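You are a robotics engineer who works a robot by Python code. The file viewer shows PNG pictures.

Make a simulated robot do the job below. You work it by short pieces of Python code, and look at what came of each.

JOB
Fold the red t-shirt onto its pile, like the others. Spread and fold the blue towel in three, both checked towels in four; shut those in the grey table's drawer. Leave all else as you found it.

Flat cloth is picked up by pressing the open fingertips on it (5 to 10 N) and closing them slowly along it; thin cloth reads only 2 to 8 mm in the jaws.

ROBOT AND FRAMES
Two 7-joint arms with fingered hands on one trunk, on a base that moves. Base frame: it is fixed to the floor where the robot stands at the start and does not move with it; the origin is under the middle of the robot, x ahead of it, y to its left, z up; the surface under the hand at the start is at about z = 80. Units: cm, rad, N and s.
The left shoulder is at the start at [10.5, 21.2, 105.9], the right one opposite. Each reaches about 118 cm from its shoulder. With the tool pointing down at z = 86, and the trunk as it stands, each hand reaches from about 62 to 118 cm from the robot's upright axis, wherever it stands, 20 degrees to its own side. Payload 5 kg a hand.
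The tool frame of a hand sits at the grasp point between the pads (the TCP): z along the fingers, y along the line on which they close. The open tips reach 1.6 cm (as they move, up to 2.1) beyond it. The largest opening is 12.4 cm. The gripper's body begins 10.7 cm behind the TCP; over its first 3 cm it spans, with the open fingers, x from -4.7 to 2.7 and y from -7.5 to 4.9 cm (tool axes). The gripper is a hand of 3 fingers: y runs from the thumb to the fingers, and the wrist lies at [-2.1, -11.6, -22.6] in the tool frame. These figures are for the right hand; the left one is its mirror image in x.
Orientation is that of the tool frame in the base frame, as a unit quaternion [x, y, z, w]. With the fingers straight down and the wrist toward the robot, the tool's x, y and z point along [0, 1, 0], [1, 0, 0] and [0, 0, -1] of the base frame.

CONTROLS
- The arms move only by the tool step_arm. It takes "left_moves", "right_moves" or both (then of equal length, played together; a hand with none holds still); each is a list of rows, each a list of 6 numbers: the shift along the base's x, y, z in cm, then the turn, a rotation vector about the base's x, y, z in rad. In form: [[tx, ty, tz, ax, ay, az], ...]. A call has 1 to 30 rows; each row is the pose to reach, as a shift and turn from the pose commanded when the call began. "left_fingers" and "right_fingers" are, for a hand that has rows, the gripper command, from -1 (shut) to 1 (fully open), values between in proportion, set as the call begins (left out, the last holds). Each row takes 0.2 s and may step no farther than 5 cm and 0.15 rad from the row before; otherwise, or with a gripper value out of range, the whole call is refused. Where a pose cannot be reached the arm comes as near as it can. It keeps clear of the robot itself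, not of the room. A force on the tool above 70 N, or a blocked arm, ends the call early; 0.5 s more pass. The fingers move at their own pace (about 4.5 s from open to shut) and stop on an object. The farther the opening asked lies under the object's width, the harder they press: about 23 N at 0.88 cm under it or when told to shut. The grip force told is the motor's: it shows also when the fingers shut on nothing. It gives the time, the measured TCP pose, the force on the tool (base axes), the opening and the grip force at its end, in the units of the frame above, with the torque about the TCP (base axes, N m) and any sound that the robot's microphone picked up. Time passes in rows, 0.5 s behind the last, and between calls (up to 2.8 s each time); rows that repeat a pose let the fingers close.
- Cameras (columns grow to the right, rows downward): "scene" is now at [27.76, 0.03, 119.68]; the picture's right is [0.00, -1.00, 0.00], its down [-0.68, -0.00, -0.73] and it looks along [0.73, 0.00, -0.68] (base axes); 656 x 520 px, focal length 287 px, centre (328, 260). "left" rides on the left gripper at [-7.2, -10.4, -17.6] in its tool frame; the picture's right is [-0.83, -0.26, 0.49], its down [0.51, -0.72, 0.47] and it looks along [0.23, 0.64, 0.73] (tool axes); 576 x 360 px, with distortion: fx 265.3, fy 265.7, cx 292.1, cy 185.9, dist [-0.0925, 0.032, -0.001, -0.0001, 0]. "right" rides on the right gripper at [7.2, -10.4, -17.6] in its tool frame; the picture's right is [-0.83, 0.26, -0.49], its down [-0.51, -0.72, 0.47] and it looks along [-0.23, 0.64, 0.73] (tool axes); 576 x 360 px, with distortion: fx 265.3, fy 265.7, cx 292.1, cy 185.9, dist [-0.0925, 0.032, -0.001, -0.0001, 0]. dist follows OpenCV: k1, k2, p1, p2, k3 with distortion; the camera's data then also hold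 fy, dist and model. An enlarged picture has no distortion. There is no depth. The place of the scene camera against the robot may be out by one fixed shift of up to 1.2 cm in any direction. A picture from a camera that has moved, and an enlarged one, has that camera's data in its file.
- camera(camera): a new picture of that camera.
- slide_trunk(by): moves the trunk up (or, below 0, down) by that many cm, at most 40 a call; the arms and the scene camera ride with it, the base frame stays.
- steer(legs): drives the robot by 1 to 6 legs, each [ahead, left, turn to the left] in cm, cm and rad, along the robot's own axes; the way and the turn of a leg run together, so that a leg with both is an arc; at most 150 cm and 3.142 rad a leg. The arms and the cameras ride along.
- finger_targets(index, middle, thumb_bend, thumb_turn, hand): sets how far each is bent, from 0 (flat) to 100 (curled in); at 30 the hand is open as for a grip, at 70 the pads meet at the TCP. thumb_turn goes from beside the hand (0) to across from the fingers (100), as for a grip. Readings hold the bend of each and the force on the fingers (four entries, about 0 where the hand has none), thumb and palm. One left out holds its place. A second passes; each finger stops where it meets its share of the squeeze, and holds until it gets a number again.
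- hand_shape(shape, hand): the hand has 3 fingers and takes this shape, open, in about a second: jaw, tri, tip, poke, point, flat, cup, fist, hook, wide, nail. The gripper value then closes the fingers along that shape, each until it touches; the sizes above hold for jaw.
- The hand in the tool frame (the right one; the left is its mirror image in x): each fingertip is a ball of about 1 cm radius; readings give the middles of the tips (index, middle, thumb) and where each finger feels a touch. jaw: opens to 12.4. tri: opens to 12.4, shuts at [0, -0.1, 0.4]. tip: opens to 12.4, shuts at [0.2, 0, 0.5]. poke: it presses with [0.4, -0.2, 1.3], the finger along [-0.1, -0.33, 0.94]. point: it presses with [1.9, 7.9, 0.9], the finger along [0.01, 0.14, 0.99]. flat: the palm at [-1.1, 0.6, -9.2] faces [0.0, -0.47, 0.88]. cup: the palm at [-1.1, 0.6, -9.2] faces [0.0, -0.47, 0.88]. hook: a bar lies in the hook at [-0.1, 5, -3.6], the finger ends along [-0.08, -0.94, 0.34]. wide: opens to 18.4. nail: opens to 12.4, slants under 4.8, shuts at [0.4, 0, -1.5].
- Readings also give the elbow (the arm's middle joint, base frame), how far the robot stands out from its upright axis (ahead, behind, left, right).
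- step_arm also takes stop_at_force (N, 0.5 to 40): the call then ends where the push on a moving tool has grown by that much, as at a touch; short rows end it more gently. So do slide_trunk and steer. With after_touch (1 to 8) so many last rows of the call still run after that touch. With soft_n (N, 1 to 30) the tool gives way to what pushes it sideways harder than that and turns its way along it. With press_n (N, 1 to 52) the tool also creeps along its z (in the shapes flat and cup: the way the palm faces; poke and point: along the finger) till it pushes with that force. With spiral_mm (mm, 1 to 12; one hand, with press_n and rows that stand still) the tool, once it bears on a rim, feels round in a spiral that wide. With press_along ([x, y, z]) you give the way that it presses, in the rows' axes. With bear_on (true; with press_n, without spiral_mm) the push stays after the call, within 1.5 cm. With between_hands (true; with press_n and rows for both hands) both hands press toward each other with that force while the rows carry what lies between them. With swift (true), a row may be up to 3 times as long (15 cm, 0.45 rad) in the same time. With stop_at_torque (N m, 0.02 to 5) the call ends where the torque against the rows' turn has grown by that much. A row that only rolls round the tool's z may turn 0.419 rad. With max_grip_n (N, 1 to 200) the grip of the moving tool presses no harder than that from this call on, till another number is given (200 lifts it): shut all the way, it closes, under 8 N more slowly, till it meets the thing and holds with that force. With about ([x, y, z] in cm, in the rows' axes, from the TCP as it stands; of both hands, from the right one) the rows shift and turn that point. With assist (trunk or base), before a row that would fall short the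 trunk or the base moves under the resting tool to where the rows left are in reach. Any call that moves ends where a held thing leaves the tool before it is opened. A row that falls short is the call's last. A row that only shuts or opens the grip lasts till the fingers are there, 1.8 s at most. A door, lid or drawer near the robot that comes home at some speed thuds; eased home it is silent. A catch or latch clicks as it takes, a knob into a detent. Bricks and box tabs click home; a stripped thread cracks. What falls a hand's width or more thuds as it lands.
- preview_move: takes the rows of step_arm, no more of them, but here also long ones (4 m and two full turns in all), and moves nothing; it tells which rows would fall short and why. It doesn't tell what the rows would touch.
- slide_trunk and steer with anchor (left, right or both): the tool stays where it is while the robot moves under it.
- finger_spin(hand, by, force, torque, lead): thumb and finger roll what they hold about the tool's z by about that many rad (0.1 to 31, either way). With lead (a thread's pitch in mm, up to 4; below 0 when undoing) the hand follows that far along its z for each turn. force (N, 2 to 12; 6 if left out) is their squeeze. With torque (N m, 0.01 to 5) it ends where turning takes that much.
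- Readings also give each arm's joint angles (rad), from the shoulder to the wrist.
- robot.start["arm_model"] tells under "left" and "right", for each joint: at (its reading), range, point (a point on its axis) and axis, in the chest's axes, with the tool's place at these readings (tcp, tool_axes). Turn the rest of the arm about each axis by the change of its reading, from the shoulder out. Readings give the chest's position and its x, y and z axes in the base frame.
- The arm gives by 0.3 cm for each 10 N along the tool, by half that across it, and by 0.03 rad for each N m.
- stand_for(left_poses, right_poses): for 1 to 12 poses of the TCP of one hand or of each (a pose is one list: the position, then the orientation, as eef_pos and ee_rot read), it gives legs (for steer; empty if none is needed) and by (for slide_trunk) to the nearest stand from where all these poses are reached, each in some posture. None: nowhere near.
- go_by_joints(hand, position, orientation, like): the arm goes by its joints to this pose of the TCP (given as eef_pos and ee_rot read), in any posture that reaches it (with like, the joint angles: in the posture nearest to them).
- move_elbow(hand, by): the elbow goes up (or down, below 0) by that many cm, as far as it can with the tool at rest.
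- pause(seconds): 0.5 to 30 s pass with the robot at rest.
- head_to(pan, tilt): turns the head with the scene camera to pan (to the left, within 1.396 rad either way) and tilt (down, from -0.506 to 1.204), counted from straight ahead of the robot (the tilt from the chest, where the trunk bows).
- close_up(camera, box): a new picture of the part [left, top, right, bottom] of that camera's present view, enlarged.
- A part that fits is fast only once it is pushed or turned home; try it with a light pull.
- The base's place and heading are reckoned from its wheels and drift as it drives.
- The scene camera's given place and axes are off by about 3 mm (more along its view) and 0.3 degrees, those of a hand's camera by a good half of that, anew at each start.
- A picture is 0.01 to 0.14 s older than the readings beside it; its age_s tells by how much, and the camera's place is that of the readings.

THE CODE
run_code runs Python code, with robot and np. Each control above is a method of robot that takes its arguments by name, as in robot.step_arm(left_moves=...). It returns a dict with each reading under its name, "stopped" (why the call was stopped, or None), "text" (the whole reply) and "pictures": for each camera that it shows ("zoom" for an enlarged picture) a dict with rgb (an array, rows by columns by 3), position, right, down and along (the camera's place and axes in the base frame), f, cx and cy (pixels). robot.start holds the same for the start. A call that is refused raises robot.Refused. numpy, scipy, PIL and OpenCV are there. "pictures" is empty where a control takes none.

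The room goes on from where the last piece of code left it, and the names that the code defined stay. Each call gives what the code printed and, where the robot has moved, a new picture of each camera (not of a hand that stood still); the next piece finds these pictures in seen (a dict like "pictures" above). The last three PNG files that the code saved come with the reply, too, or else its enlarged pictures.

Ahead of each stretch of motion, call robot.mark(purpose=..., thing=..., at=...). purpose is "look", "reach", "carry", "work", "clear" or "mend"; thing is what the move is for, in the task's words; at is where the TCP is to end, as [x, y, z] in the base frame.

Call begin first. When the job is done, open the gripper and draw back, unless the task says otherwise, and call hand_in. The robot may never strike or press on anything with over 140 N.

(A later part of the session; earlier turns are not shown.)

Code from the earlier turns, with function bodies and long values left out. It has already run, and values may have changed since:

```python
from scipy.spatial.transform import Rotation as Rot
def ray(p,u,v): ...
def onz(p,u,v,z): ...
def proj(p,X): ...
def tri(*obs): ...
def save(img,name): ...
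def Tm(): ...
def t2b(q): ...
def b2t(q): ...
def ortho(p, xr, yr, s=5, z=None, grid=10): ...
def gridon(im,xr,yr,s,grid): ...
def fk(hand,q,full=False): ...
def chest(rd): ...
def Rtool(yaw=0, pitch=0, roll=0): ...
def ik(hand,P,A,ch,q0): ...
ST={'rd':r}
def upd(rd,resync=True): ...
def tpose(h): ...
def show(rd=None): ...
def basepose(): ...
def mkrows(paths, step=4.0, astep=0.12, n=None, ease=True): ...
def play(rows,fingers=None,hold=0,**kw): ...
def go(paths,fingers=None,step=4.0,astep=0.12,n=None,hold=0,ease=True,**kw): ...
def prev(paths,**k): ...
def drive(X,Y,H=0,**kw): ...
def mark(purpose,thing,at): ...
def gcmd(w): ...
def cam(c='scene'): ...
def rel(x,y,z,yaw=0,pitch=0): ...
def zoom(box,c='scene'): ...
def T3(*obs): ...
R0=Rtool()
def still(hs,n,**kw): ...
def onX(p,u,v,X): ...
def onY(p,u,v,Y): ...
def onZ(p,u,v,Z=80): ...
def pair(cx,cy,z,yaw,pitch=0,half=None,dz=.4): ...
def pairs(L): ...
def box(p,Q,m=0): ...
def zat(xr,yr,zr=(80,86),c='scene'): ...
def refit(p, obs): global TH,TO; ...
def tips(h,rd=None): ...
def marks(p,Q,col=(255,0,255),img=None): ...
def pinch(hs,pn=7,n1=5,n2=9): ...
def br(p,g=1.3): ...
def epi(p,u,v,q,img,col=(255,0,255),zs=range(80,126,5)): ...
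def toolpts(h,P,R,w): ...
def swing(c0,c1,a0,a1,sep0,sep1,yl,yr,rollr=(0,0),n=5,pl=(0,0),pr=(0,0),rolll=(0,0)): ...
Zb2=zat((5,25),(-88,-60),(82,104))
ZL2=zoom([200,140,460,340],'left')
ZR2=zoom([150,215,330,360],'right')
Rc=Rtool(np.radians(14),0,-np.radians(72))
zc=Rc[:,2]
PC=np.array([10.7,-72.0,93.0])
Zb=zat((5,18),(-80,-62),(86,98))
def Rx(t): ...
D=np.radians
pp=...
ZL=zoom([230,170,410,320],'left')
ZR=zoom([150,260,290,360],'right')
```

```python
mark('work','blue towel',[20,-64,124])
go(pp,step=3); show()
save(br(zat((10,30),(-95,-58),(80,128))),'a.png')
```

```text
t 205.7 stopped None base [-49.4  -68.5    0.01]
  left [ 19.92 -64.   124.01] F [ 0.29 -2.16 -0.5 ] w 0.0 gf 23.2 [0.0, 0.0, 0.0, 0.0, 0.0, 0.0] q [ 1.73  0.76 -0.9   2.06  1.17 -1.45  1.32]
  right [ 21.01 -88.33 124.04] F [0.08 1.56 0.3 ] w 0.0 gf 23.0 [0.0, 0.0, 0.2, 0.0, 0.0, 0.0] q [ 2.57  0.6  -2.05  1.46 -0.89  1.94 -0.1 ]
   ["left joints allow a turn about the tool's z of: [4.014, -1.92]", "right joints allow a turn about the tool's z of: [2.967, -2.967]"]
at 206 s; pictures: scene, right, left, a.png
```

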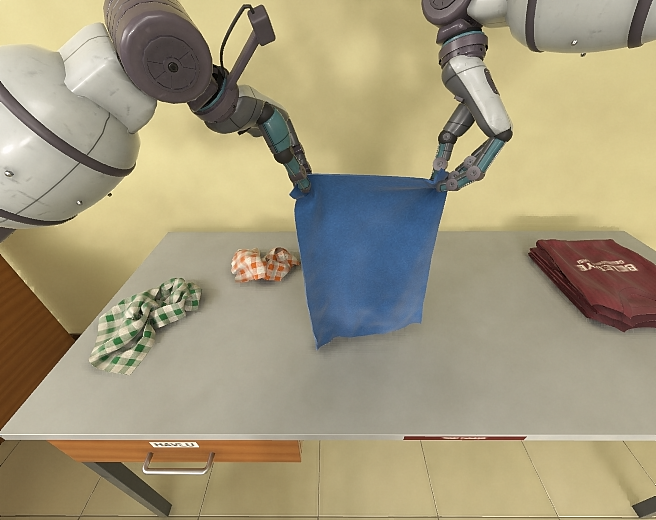

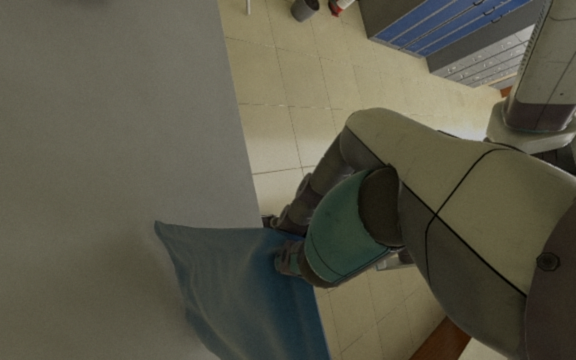

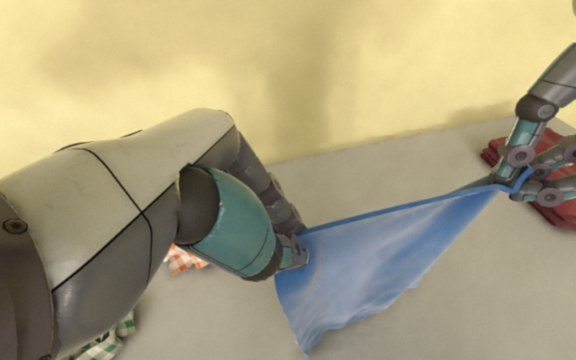

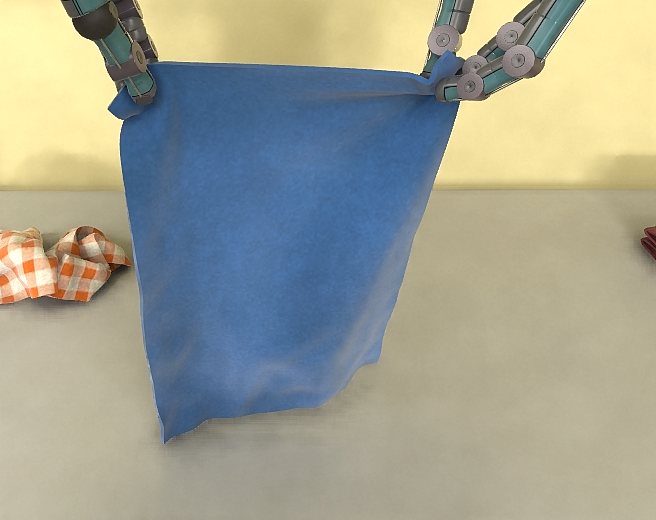

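```python
S=cam(); L=cam('left'); Rr=cam('right')
save(np.hstack([br(S,1)[100:460],br(L,1),br(Rr,1.5)]),'a.png')
print(T3((seen['scene'],318,349),(seen['left'],308,355)),T3((seen['scene'],421,322),(seen['left'],415,287),(seen['right'],156,222)))
def Ry(t): return Rot.from_euler('y',t).as_matrix()
def bl(W,yc=-80,sep=24.1,yr=-135):
    return {'left':[([x,yc+sep/2,z],Rtool(0,0,0)@np.eye(3) if 0 else Ry(-p)@Rtool(0,0,-.45)) for x,z,p in W],
            'right':[([x,yc-sep/2,z+.3],Ry(-p)@Rx(.35)@Rtool(D(yr))) for x,z,p in W]}
W=[(36,124.5,.3),(46,123,.5),(42,118.5,.5),(34,111,.5),(24,101,.45),(13,91,.4),(4,84,.35)]
prev(bl(W),step=3)
```

```text
(array([ 16.97, -65.42,  81.82]), array([0.35, 0.35])) (array([ 23.35, -92.4 ,  84.1 ]), array([0.87, 0.95, 0.56]))
30 rows; every row is in reach
left fingertips at the last pose, as now bent (base frame): [[75.0, -26.7, 83.9], [75.9, -25.0, 83.1], [73.9, -25.4, 83.2]]
right fingertips at the last pose, as now bent (base frame): [[65.5, -48.4, 83.8], [64.4, -46.4, 83.6], [66.2, -46.7, 84.6]]
at 210 s; pictures: scene, a.png
```

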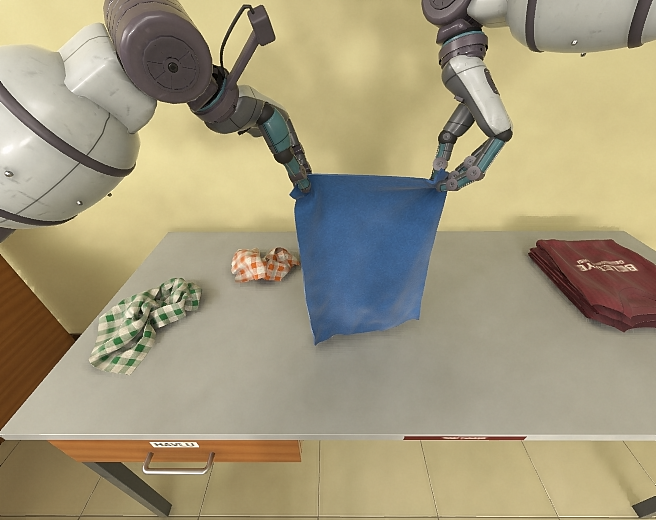

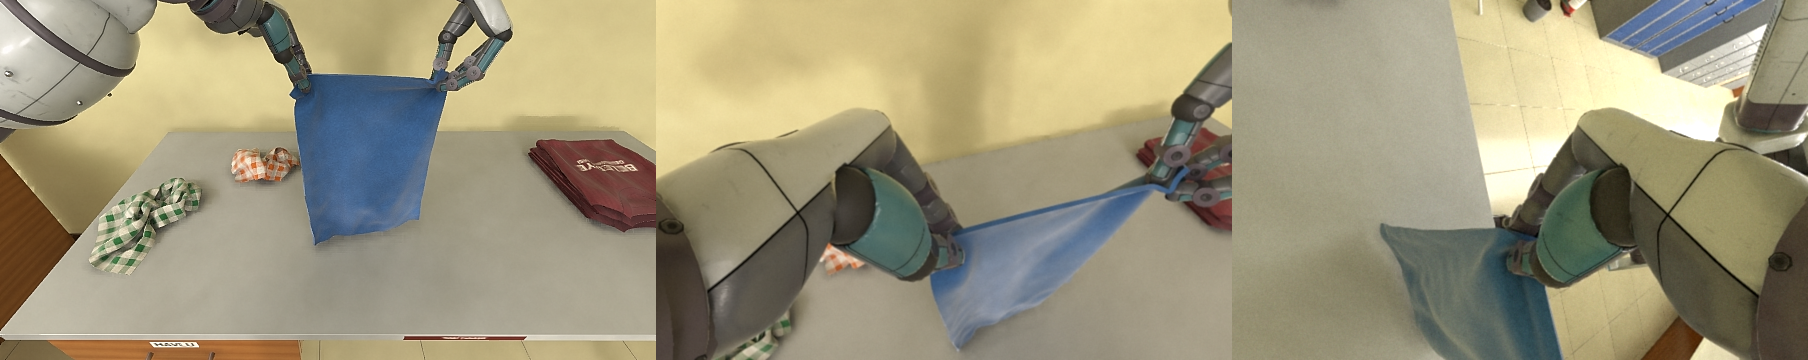

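```python
W=[(36,125.5,.3),(49,124.5,.5),(44.5,121.3,.5),(36,114.5,.5),(25,104,.45),(13.5,92.5,.4),(3,83.6,.35)]
pp=bl(W); prev(pp,step=2.8)
mark('work','blue towel',[3,-68,83.6])
go(pp,step=2.8); show()
upd(robot.head_to(pan=-0.1,tilt=0.8))
Zb=zat((-3,55),(-100,-60),(80,82)); save(ortho(Zb,(-6,56),(-105,-55),s=12,z=80.4,grid=5),'a.png')
```

```text
34 rows; every row is in reach
left fingertips at the last pose, as now bent (base frame): [[74.1, -26.3, 83.5], [75.0, -24.6, 82.7], [73.0, -25.0, 82.8]]
right fingertips at the last pose, as now bent (base frame): [[64.6, -48.0, 83.4], [63.5, -46.0, 83.2], [65.3, -46.4, 84.2]]
t 217.4 stopped None base [-49.39 -68.5    0.01]
  left [  3.02 -67.98  83.62] F [ 0.7  -1.11 -0.1 ] w 0.0 gf 22.9 [0.1, 0.1, 0.0, 0.0, 0.1, 0.0] q [ 0.82  0.83 -1.18  2.35 -0.26 -1.05  1.61]
  right [  2.99 -92.05  83.87] F [-0.61  0.39  0.9 ] w 0.0 gf 23.0 [0.0, 0.1, 0.0, 0.1, 0.0, 0.1] q [ 2.09  0.98 -2.16  2.22 -1.79  1.29  0.43]
   ["left joints allow a turn about the tool's z of: [5.585, -1.745]", "right joints allow a turn about the tool's z of: [2.967, -1.222]"]
at 219 s; pictures: scene, right, left, a.png
```

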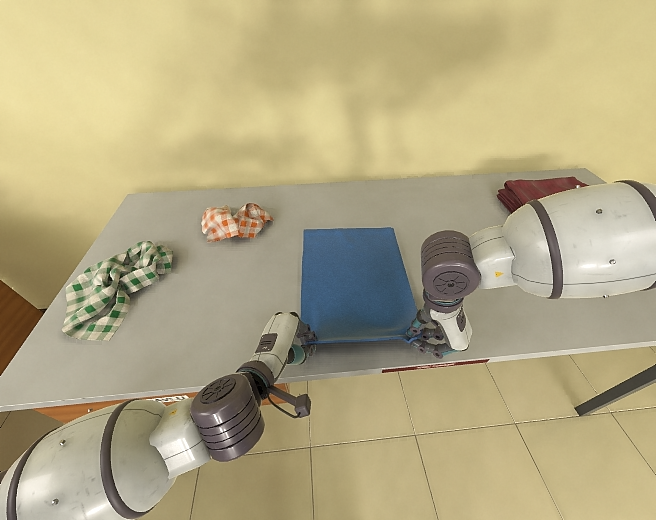

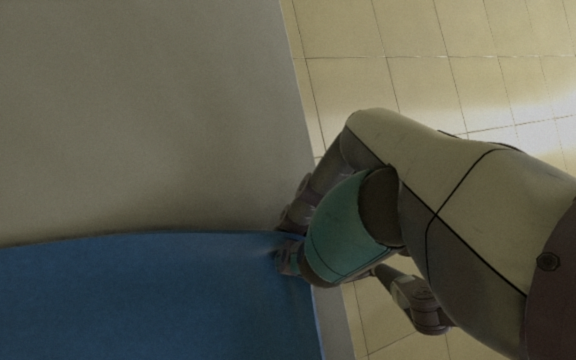

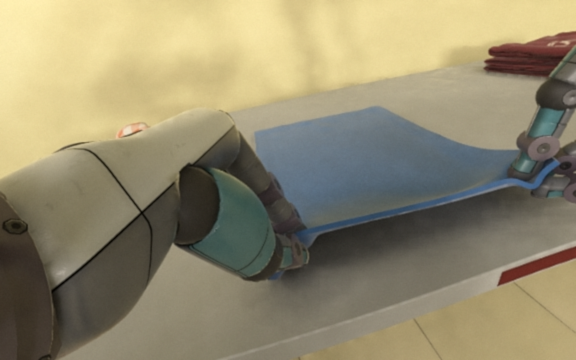

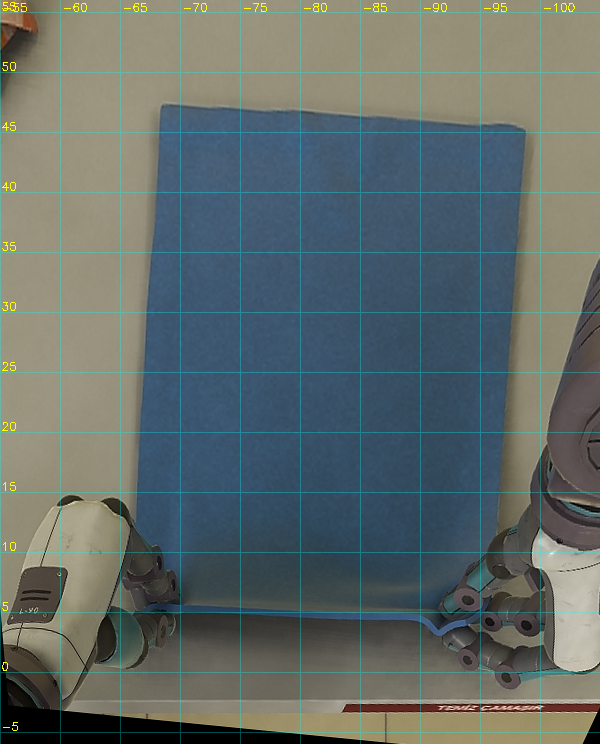

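```python
def bl2(W):
    return {'left':[([x+dx,yc+12.0,z],Ry(-p)@Rtool(0,0,-.45)) for x,yc,z,p,dx in W],
            'right':[([x-dx,yc-12.0,z+.3],Ry(-p)@Rx(.35)@Rtool(D(-135))) for x,yc,z,p,dx in W]}
W=[(2.1,-80,82.5,.45,0)]
W2=[(5,-80.2,87,.35,.2),(12.5,-80.7,91.3,.15,.5),(20,-81.2,89.7,-.05,.8),(26,-81.6,84.6,-.25,1.0)]
prev(bl2(W+W2),step=2.2)
mark('work','blue towel',[27,-69.6,84.6])
go(bl2(W),step=1.0)
go(bl2(W2),step=2.2); show()
Zb=zat((8,52),(-102,-62),(80,84)); save(br(Zb),'a.png'); save(ortho(Zb,(5,52),(-105,-60),s=13,z=80.8,grid=5),'b.png')
```

```text
16 rows; every row is in reach
left fingertips at the last pose, as now bent (base frame): [[95.3, -37.2, 84.2], [95.8, -35.3, 83.4], [94.1, -35.9, 84.5]]
right fingertips at the last pose, as now bent (base frame): [[83.8, -58.1, 84.2], [82.9, -56.1, 85.1], [85.0, -56.6, 84.8]]
t 223.2 stopped None base [-49.4  -68.5    0.01]
  left [ 26.96 -69.56  84.67] F [-0.39 -1.37  0.1 ] w 0.0 gf 22.6 [0.0, 0.0, 0.0, 0.1, 0.0, 0.0] q [ 1.33  0.56 -1.1   1.65  0.92 -1.13  1.14]
  right [ 25.02 -93.59  84.97] F [0.91 1.16 0.6 ] w 0.0 gf 23.0 [0.1, 0.1, 0.0, 0.0, 0.0, 0.0] q [ 1.95  0.5  -2.02  1.07 -1.14  1.81 -0.38]
   ["left joints allow a turn about the tool's z of: [3.491, -2.443]", "right joints allow a turn about the tool's z of: [3.491, -2.793]"]
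at 223 s; pictures: scene, right, left, a.png, b.png
```

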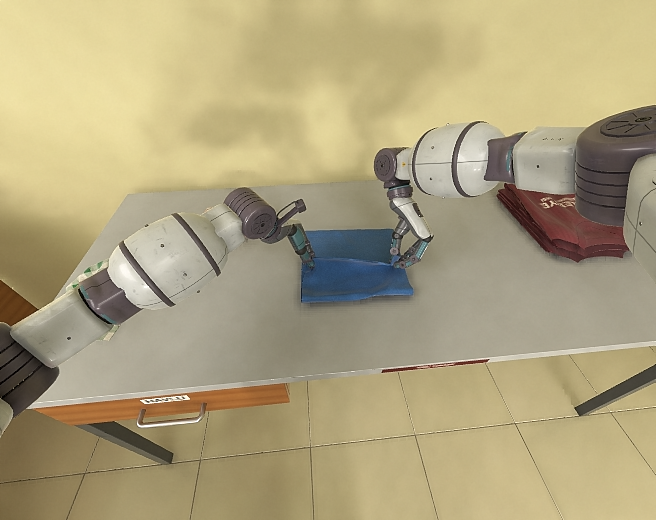

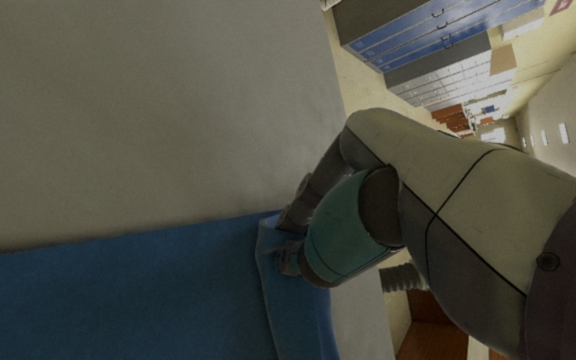

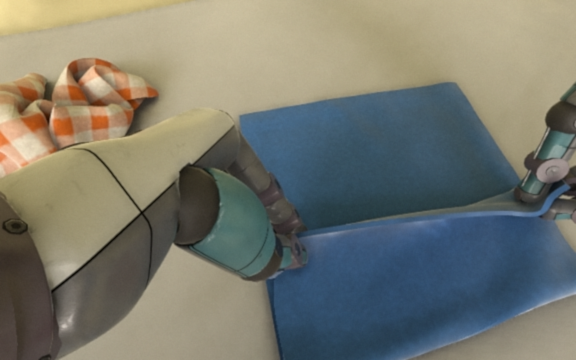

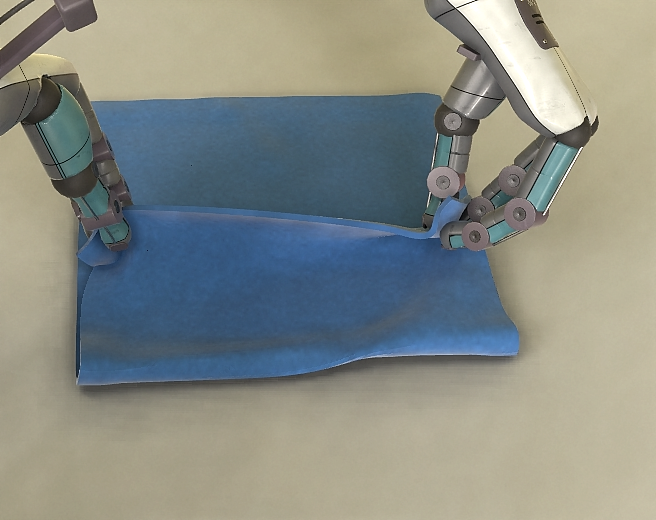

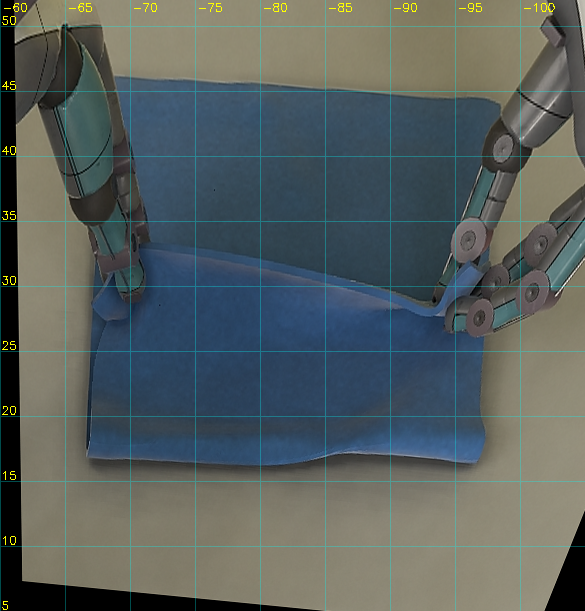

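```python
a=zoom([292,240,352,310]); b=zoom([362,240,432,305]); ZR=zoom([215,190,365,360],'right'); ZL=zoom([420,150,576,330],'left')
save(np.hstack([br(a),br(b)]),'a.png'); save(np.hstack([br(ZL,1.1),br(ZR,1.8)]),'b.png')
print(tips('left'),tips('right'))
```

```text
[[ 27.32 -70.36  84.37]
 [ 26.97 -68.44  83.55]
 [ 25.81 -69.56  84.52]] [[ 25.19 -94.04  84.26]
 [ 23.54 -92.6   85.07]
 [ 25.69 -92.13  84.87]]
at 223 s; pictures: a.png, b.png
```

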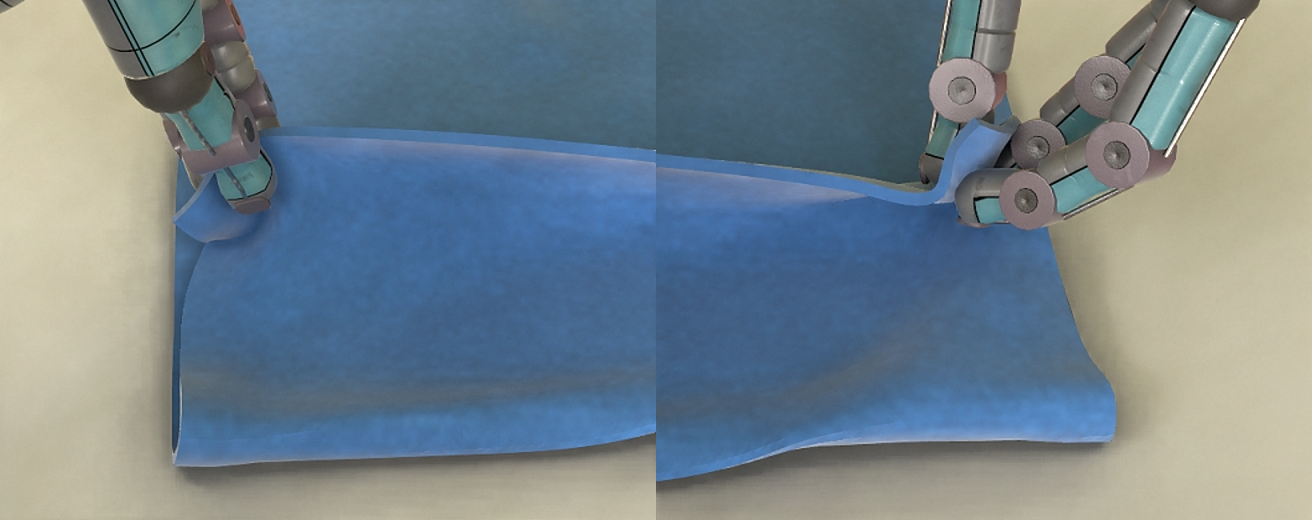

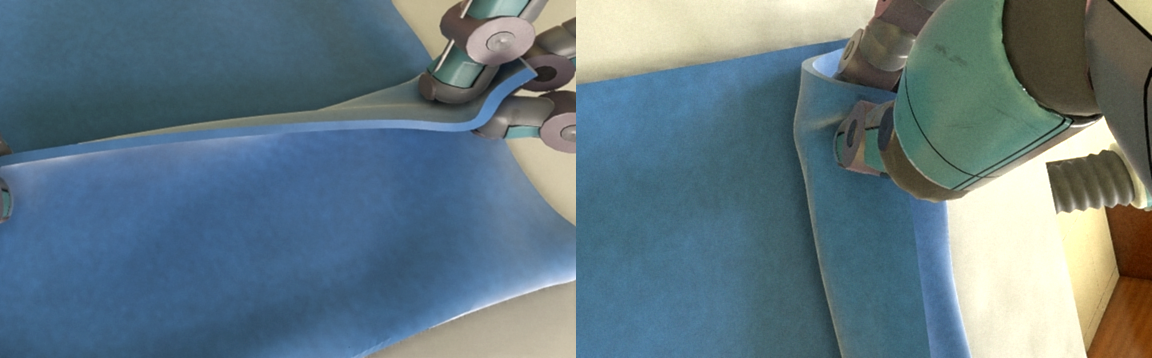

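```python
def RR(p,yaw=-180,roll=.85): return Ry(-p)@Rx(roll)@Rtool(D(yaw))
def RL(p): return Ry(-p)@Rtool(0,0,-.5)
pp={'left':[([22.5,-69.2,88.8],RL(-.15)),([18,-69,91.3],RL(-.1)),([22.5,-69.1,88.6],RL(-.2)),([26.3,-69.3,83.6],RL(-.35))],
    'right':[([21,-93.2,89.3],RR(-.2,-155,.6)),([17,-93,91.6],RR(-.15)),([21.5,-93.1,88.9],RR(-.2)),([25.2,-93.3,83.9],RR(-.3))]}
prev(pp,step=2.2)
```

```text
14 rows; right hand would fall short: row 14 (row 14: joint 6 at its end (1 is at the shoulder); short by 1.2 cm and 0.035 rad; the last pose is in reach with the trunk moved by -15.0 cm; with assist the robot looks for a place from which the rows are in reach)
left fingertips at the last pose, as now bent (base frame): [[94.8, -36.6, 83.3], [95.0, -34.7, 82.4], [93.6, -35.3, 83.6]]
right fingertips at the last pose, as now bent (base frame): [[83.7, -57.3, 83.2], [84.6, -56.0, 84.9], [85.6, -57.4, 83.6]]
at 223 s; pictures: scene
```

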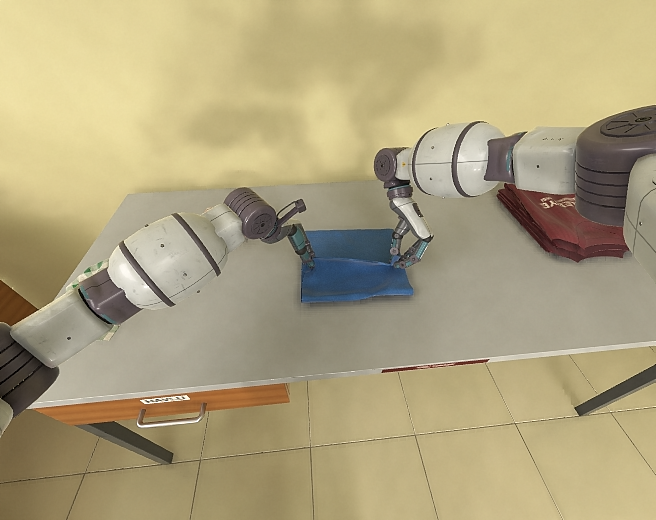

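```python
pp['right'][-1]=([25.2,-93.3,83.9],RR(-.2)); pp['right'][-2]=([21.5,-93.1,88.9],RR(-.17))
prev(pp,step=2.2)
mark('mend','blue towel',[26.3,-69.3,83.6])
go(pp,step=2.2); show()
Zb=zat((8,52),(-102,-62),(80,84)); save(br(Zb),'a.png'); save(ortho(Zb,(5,52),(-105,-60),s=13,z=80.8,grid=5),'b.png')
```

```text
14 rows; every row is in reach
left fingertips at the last pose, as now bent (base frame): [[94.8, -36.6, 83.3], [95.0, -34.7, 82.4], [93.6, -35.3, 83.6]]
right fingertips at the last pose, as now bent (base frame): [[83.7, -57.3, 83.1], [84.5, -56.0, 84.8], [85.6, -57.4, 83.7]]
t 226.4 stopped None base [-49.4  -68.5    0.01]
  left [ 26.25 -69.22  83.67] F [ 0.14 -0.81  0.  ] w 0.0 gf 23.3 [0.0, 0.1, 0.0, 0.0, 0.0, 0.0] q [ 1.32  0.56 -1.07  1.61  1.02 -1.15  1.11]
  right [ 25.18 -93.27  83.9 ] F [0.91 0.18 1.1 ] w 0.0 gf 22.9 [0.0, 0.0, 0.0, 0.0, 0.1, 0.1] q [ 1.72  0.51 -1.85  0.62 -0.54  1.99 -0.11]
   ["left joints allow a turn about the tool's z of: [2.618, -2.618]", "right joints allow a turn about the tool's z of: [3.142, -3.316]"]
at 226 s; pictures: scene, right, left, a.png, b.png
```

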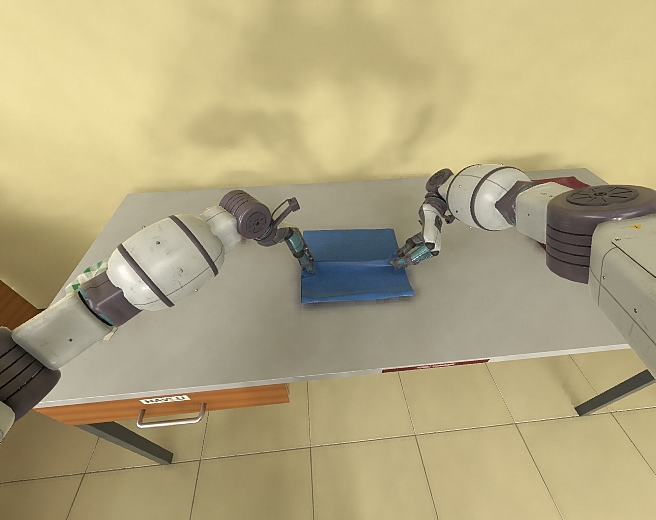

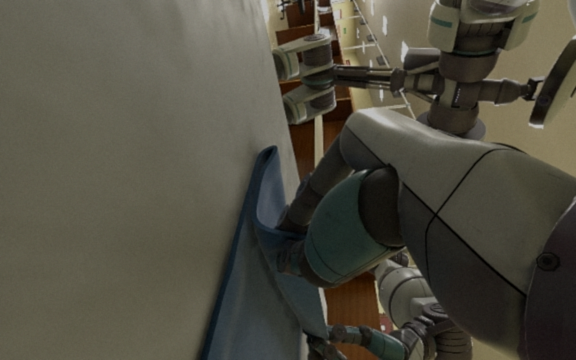

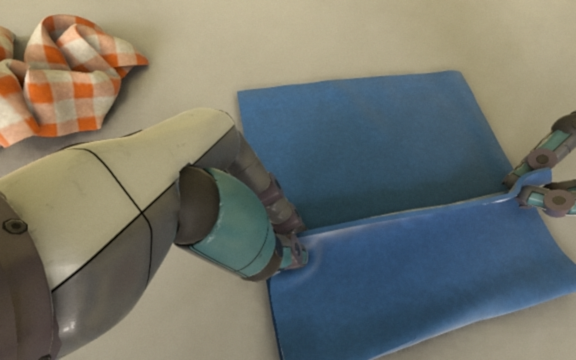

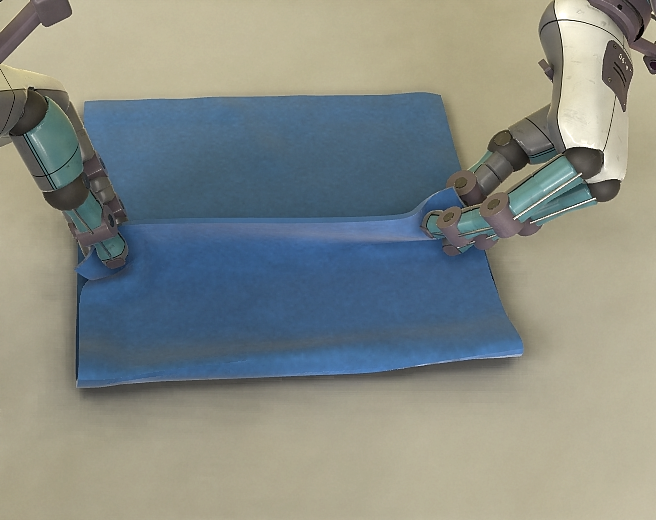

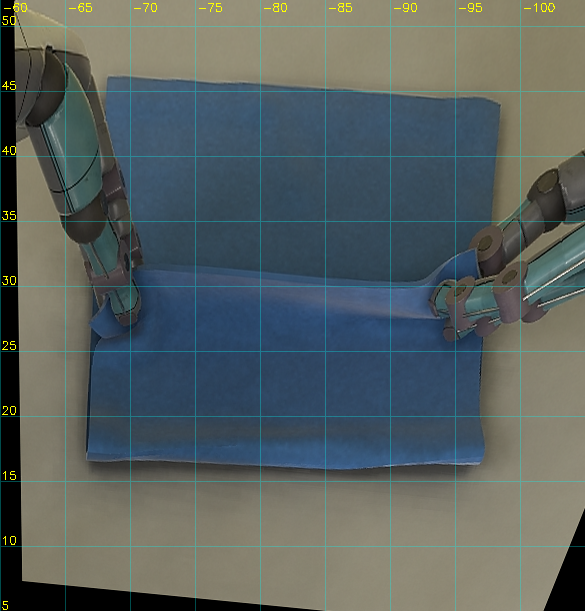

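```python
mark('clear','blue towel',[32,-66,91])
go({'left':[([28.5,-68.8,84.6],RL(-.35))],'right':[([27.4,-93.8,85.2],RR(-.1))]},fingers={'left':gcmd(3.7),'right':gcmd(3.7)},n=5,ease=False)
mark('reach','blue towel',[43,-71.5,87])
Ra=Rtool(D(-3.7))
pp={'left':[([31,-66.5,88.5],RL(-.3)),([35,-66,91],Ry(.15)@Rtool(0,0,-.3)),([39,-68,90],Rtool(D(-3),0,-.1)),([42.5,-71,86.5],Ra)],
    'right':[([29,-97,90],RR(0,-165,.7)),([33,-99,93],RR(0,-110,.35)),([38,-98,91],RR(0,-55,.1)),([41,-95.6,86.9],Ra)]}
prev(pp,astep=.14); go(pp,astep=.14); show()
Zb=zat((8,52),(-102,-62),(80,84)); save(br(Zb),'a.png'); save(ortho(Zb,(5,52),(-105,-60),s=13,z=80.6,grid=5),'b.png')
```

```text
26 rows; every row is in reach
left fingertips at the last pose, as now bent (base frame): [[110.9, -45.9, 86.0], [112.0, -43.7, 86.0], [106.3, -42.5, 86.2]]
right fingertips at the last pose, as now bent (base frame): [[100.6, -66.3, 86.4], [99.4, -68.5, 86.4], [95.1, -64.5, 86.5]]
t 233.6 stopped None base [-49.4  -68.5    0.01]
  left [ 42.42 -71.01  86.52] F [ 0.12 -0.28  0.3 ] w 3.72 gf 0.1 [0.0, 0.0, 0.0, 0.1, 0.0, 0.0] q [ 1.57  0.3  -1.26  1.25  0.65 -1.17  0.9 ]
  right [ 40.98 -95.68  86.95] F [-0.22  0.01  0.1 ] w 3.55 gf 0.1 [0.0, 0.1, 0.0, 0.0, 0.0, 0.0] q [ 2.1   0.7  -2.15  1.41 -2.06  0.69 -1.98]
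   ["left joints allow a turn about the tool's z of: [1.571, -1.571]", "right joints allow a turn about the tool's z of: [2.269, -0.349]"]
at 234 s; pictures: scene, right, left, a.png, b.png
```

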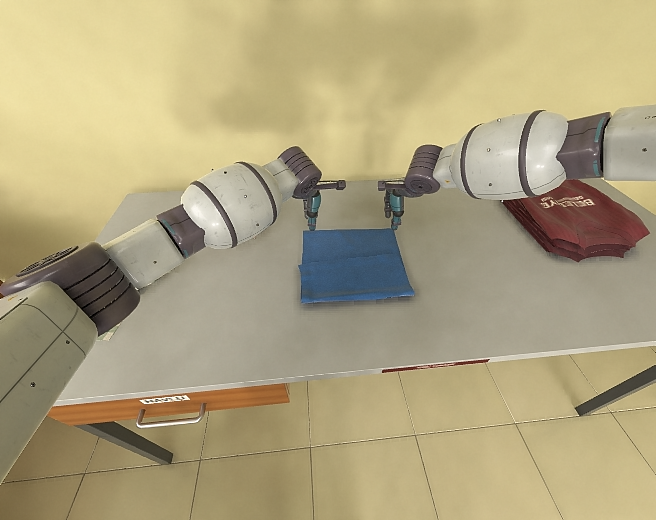

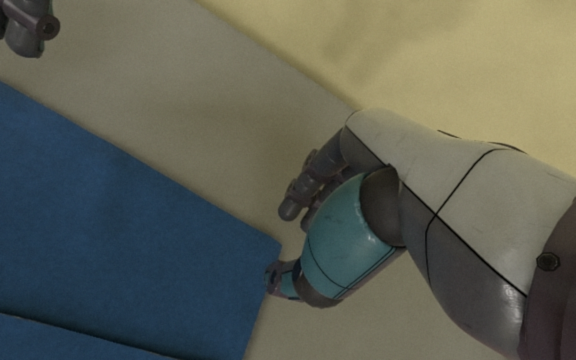

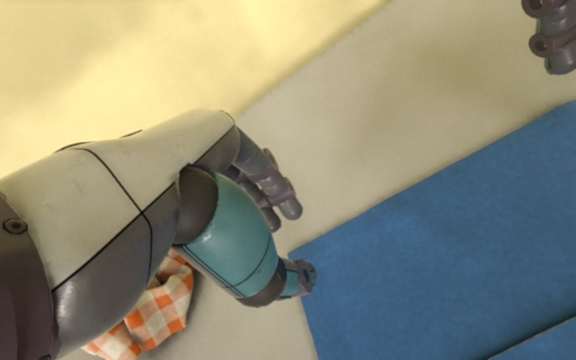

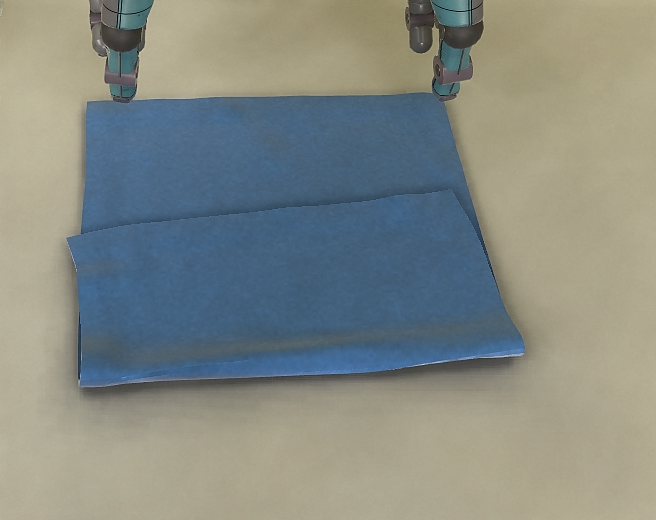

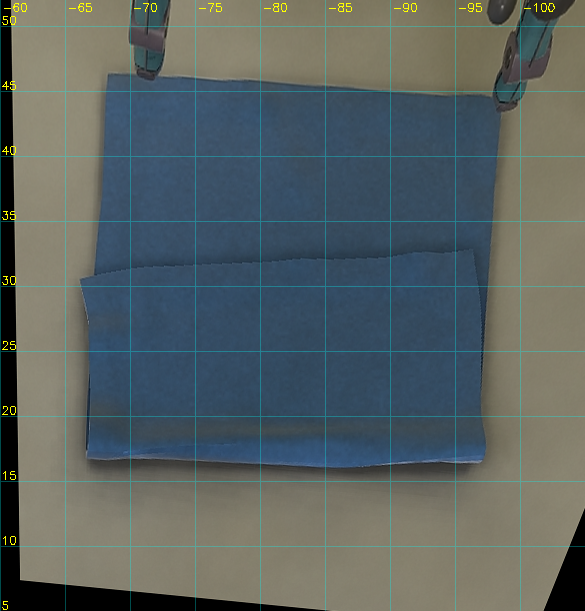

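```python
Rh=Rtool(D(-55))
pp={'left':[([40.5,-78,87],Rtool(D(-30))),([39.5,-85,83],Rh)],'right':[([32,-95,87.5],R0),([24.5,-93.5,84.2],R0)]}
prev(pp,astep=.14)
mark('mend','blue towel',[20.3,-93.5,83])
go(pp,fingers={'right':gcmd(1.5)},astep=.14)
still(['left'],5,press_n=7,bear_on=True)
still(['right'],6,press_n=2.5); show()
```

```text
8 rows; every row is in reach
left fingertips at the last pose, as now bent (base frame): [[100.2, -58.3, 82.5], [102.5, -57.9, 82.5], [99.9, -52.6, 82.7]]
right fingertips at the last pose, as now bent (base frame): [[86.3, -57.6, 83.7], [85.3, -59.9, 83.7], [80.7, -56.1, 83.8]]
t 239.0 stopped None base [-49.4  -68.5    0.01]
  left [ 39.46 -84.98  81.71] F [0.5  0.11 6.6 ] w 3.6 gf 0.0 [0.0, 0.1, 0.0, 0.0, 0.0, 0.0] q [ 1.56  0.1  -1.26  0.94  1.22 -0.88 -0.23]
  right [ 24.43 -93.51  83.61] F [-0.18 -0.08  0.  ] w 1.63 gf 0.1 [0.0, 0.1, 0.1, 0.0, 0.1, 0.0] q [ 2.07  0.92 -2.16  1.89 -2.45  0.83 -1.69]
   ["right joints allow a turn about the tool's z of: [1.745, -0.524]"]
at 239 s; pictures: scene, right, left
```

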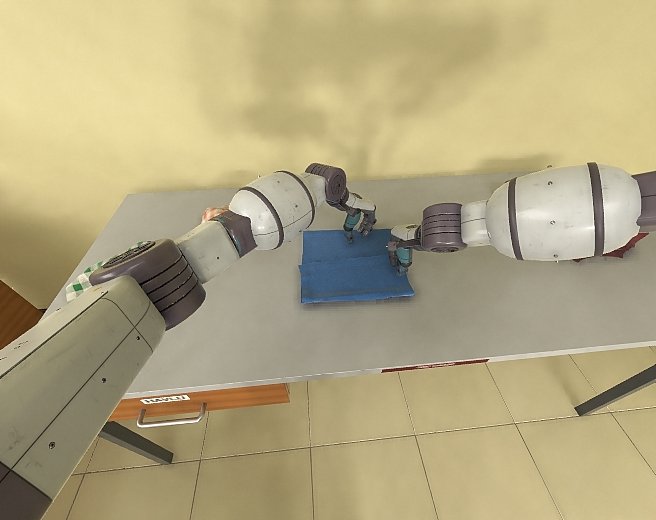

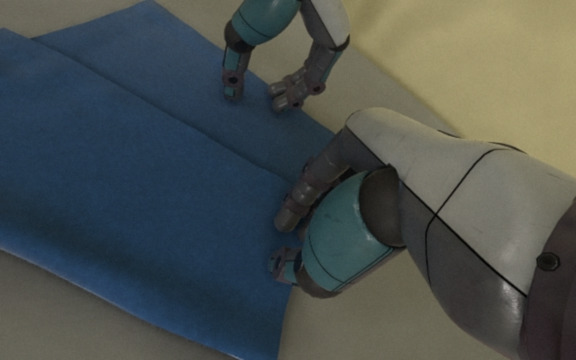

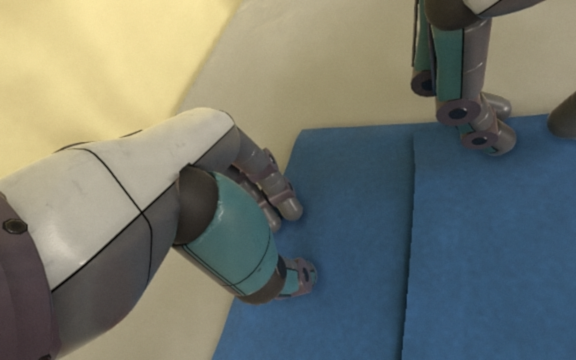

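```python
go({'right':[([24.45,-93.5,82.2],R0)]},step=.3,ease=False,stop_at_force=1.2); show()
p=tpose('right')
go({'right':[([p[0]-4.2,p[1]-.4,p[2]],R0)]},step=.6,ease=False,press_n=2); upd(ST['rd']); show()
Zb=zat((8,52),(-102,-62),(80,84)); save(ortho(Zb,(5,52),(-105,-60),s=13,z=80.6,grid=5),'b.png')
```

```text
t 240.7 stopped stopped in row 5 (right hand): the force on the tool changed by as much as was asked; the commanded pose now lies on the row's line, as far along as the tool got base [-49.4  -68.5    0.01]
  left [ 39.46 -85.02  81.66] F [ 0.59 -1.6   6.8 ] w 3.29 gf 1.6 [0.0, 0.0, 0.1, 0.1, 0.0, 0.0] q [ 1.55  0.1  -1.26  0.94  1.22 -0.88 -0.24]
  right [ 24.52 -93.48  82.72] F [-0.28 -0.12  1.4 ] w 1.61 gf 0.0 [0.1, 0.0, 0.1, 0.0, 0.1, 0.1] q [ 2.05  0.91 -2.15  1.87 -2.46  0.81 -1.69]
   ["right joints allow a turn about the tool's z of: [1.571, -0.524]", "stopped in row 5 (right hand): the force on the tool changed by as much as was asked; the commanded pose now lies on the row's line, as far along as the tool got"]
t 242.8 stopped None base [-49.4  -68.5    0.01]
  left [ 39.48 -85.03  81.65] F [ 0.27 -1.63  6.3 ] w 3.46 gf 0.8 [0.2, 0.0, 0.0, 0.0, 0.0, 0.0] q [ 1.55  0.1  -1.26  0.94  1.22 -0.88 -0.24]
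  right [ 20.26 -93.88  82.62] F [1.68 0.4  1.9 ] w 1.51 gf 0.1 [0.0, 0.0, 0.0, 0.0, 0.1, 0.1] q [ 2.04  0.98 -2.15  1.98 -2.54  0.87 -1.64]
   ["right joints allow a turn about the tool's z of: [5.411, -0.698]"]
at 243 s; pictures: scene, right, b.png
```

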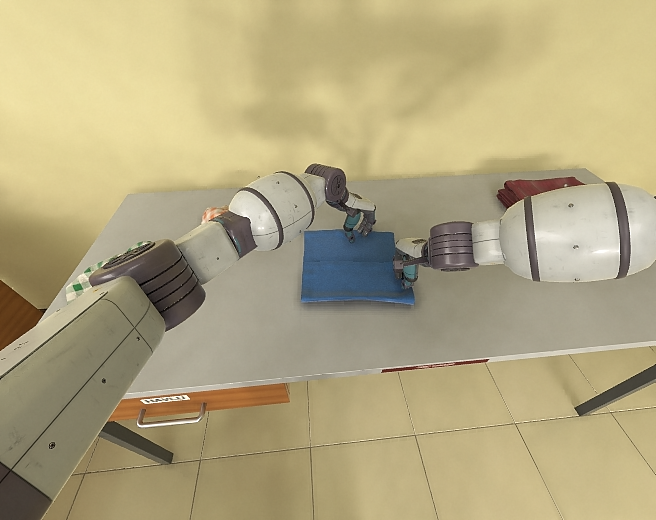

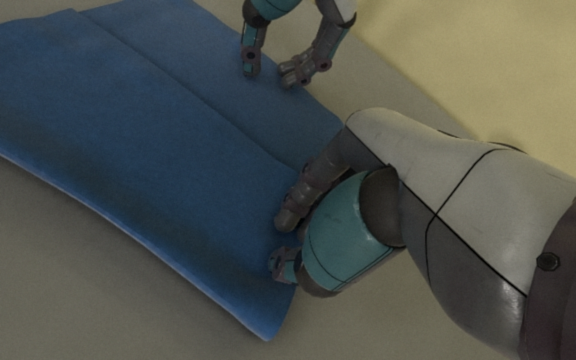

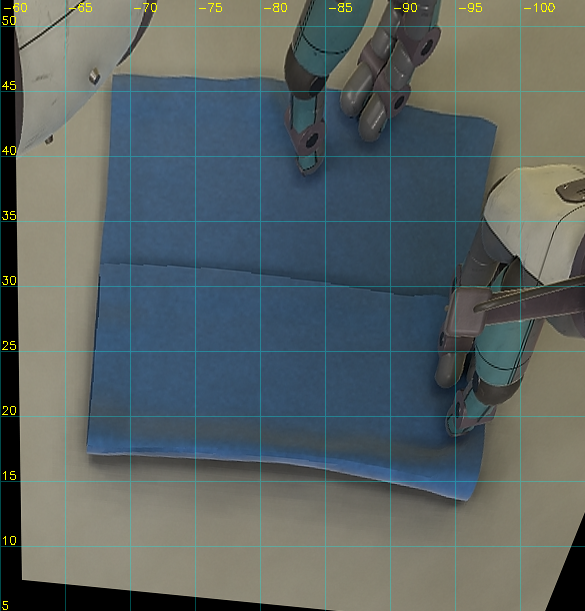

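```python
mark('reach','blue towel',[43,-71.5,85])
Ra=Rtool(D(-6))
pp={'left':[([39.6,-84.5,85],Rh),([41.5,-76,87],Rtool(D(-25))),([43,-71.3,85.5],Ra)],'right':[([20.6,-93.9,86],R0),([31,-95,88],R0),([40.3,-95.3,85.9],Ra)]}
go(pp,fingers={'left':gcmd(3.7),'right':gcmd(3.7)},astep=.14); show()
Zb=zat((8,52),(-102,-62),(80,84)); save(ortho(Zb,(5,52),(-105,-60),s=13,z=80.5,grid=5),'b.png')
L=cam('left'); Rr=cam('right')
save(np.hstack([ortho(L,(30,52),(-85,-62),s=18,z=80.5,grid=5),ortho(Rr,(30,52),(-103,-80),s=18,z=80.5,grid=5)]),'a.png')
```

```text
t 245.7 stopped None base [-49.4  -68.5    0.01]
  left [ 42.94 -71.19  85.12] F [ 0.3 -0.2  0.1] w 3.72 gf 0.0 [0.0, 0.1, 0.1, 0.0, 0.0, 0.0] q [ 1.56  0.29 -1.27  1.2   0.67 -1.12  0.85]
  right [ 40.45 -95.34  85.78] F [-0.18 -0.08  0.1 ] w 3.79 gf 0.0 [0.0, 0.0, 0.0, 0.0, 0.0, 0.1] q [ 2.06  0.7  -2.11  1.42 -2.12  0.72 -1.93]
   ["left joints allow a turn about the tool's z of: [1.396, -1.571]", "right joints allow a turn about the tool's z of: [2.269, -0.349]"]
at 246 s; pictures: scene, right, left, b.png, a.png
```

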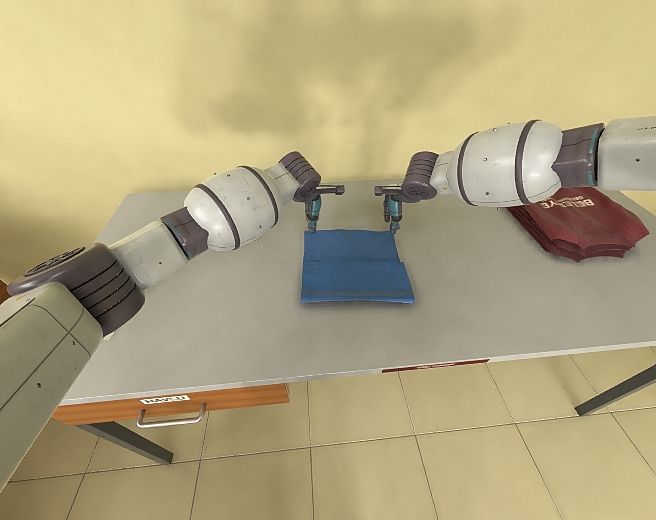

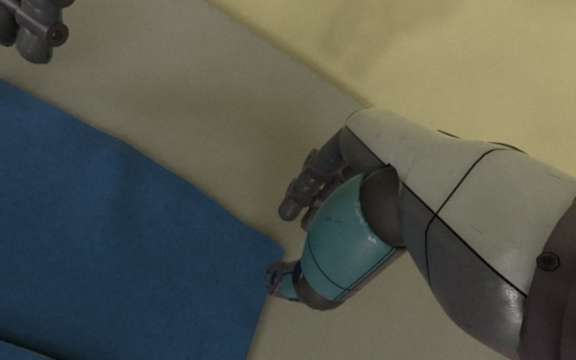

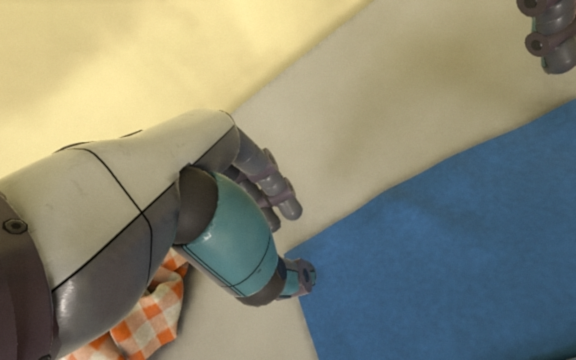

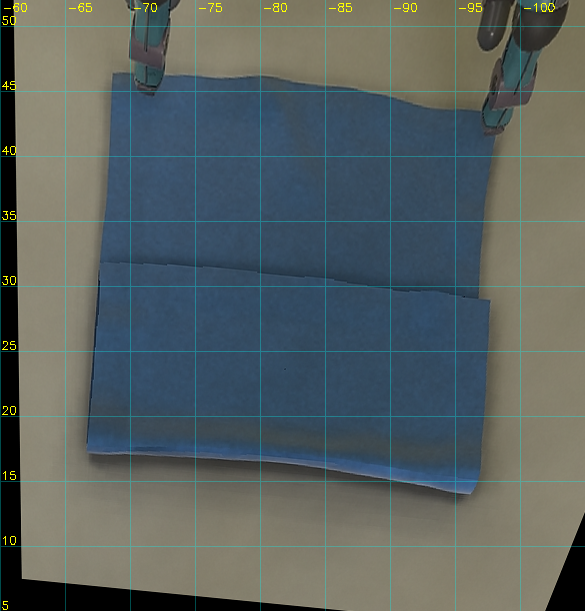

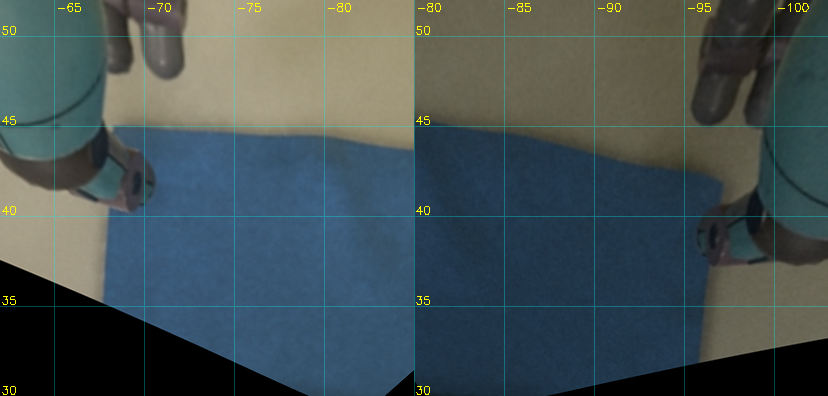

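```python
SOFF=np.array([-.5,.5,-.83])
def fixs(p):
    p=dict(p); hd=ST['rd']['robot x, y, heading'][2]
    p['position']=np.array(p['position'])+Rot.from_euler('z',hd).as_matrix()@SOFF; return p
def cam(c='scene'):
    p=robot.camera(camera=c)['pictures'][c]; return fixs(p) if c=='scene' else p
def zoom(box,c='scene'):
    p=robot.close_up(camera=c,box=[int(round(b)) for b in box])['pictures']['zoom']; return fixs(p) if c=='scene' else p
S=cam(); print('landmarks',[onZ(S,*q) for q in[(382,368.5),(489,358.5),(650,342),(128,194),(60,402)]])
RaL,RaR=Rtool(D(-3)),Rtool(D(-8))
PL=np.array([41.5,-71.0]);PR=np.array([38.8,-94.0])
go({'left':[([*PL,82.7],RaL)],'right':[([*PR,83.1],RaR)]},step=2)
mark('work','blue towel',[18,-69,84])
pinch(['left','right'],n2=8)
save(np.hstack([br(zoom([230,170,410,320],'left'),1.1),br(zoom([170,170,350,320],'right'),1.6)]),'a.png')
```

```text
landmarks [array([ -3.08, -83.21,  80.  ]), array([  -3.19, -107.7 ,   80.  ]), array([  -3.03, -147.33,   80.  ]), array([74.33, -1.08, 80.  ]), array([ -3.48, -16.69,  80.  ])]
pinch z [np.float64(81.68), np.float64(82.31)] w [0.0, 0.0]
at 252 s; pictures: scene, right, left, a.png
```

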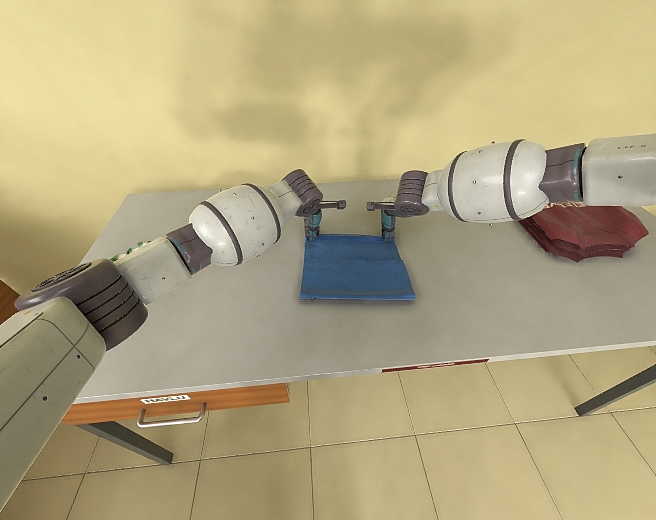

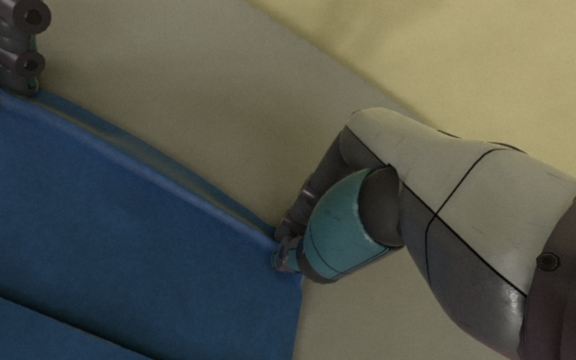

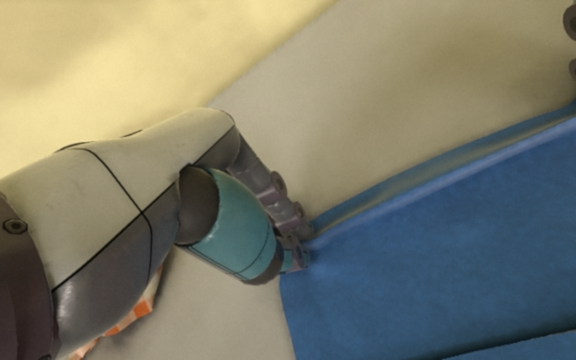

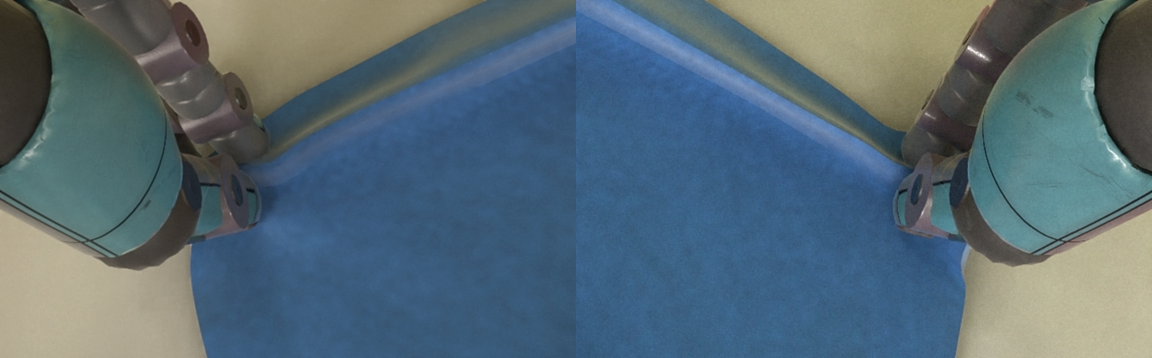

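```python
Zb=zat((8,48),(-102,-62),(80,84)); save(ortho(Zb,(8,48),(-102,-62),s=15,z=81,grid=5),'b.png')
```

```text
at 252 s; pictures: b.png
```

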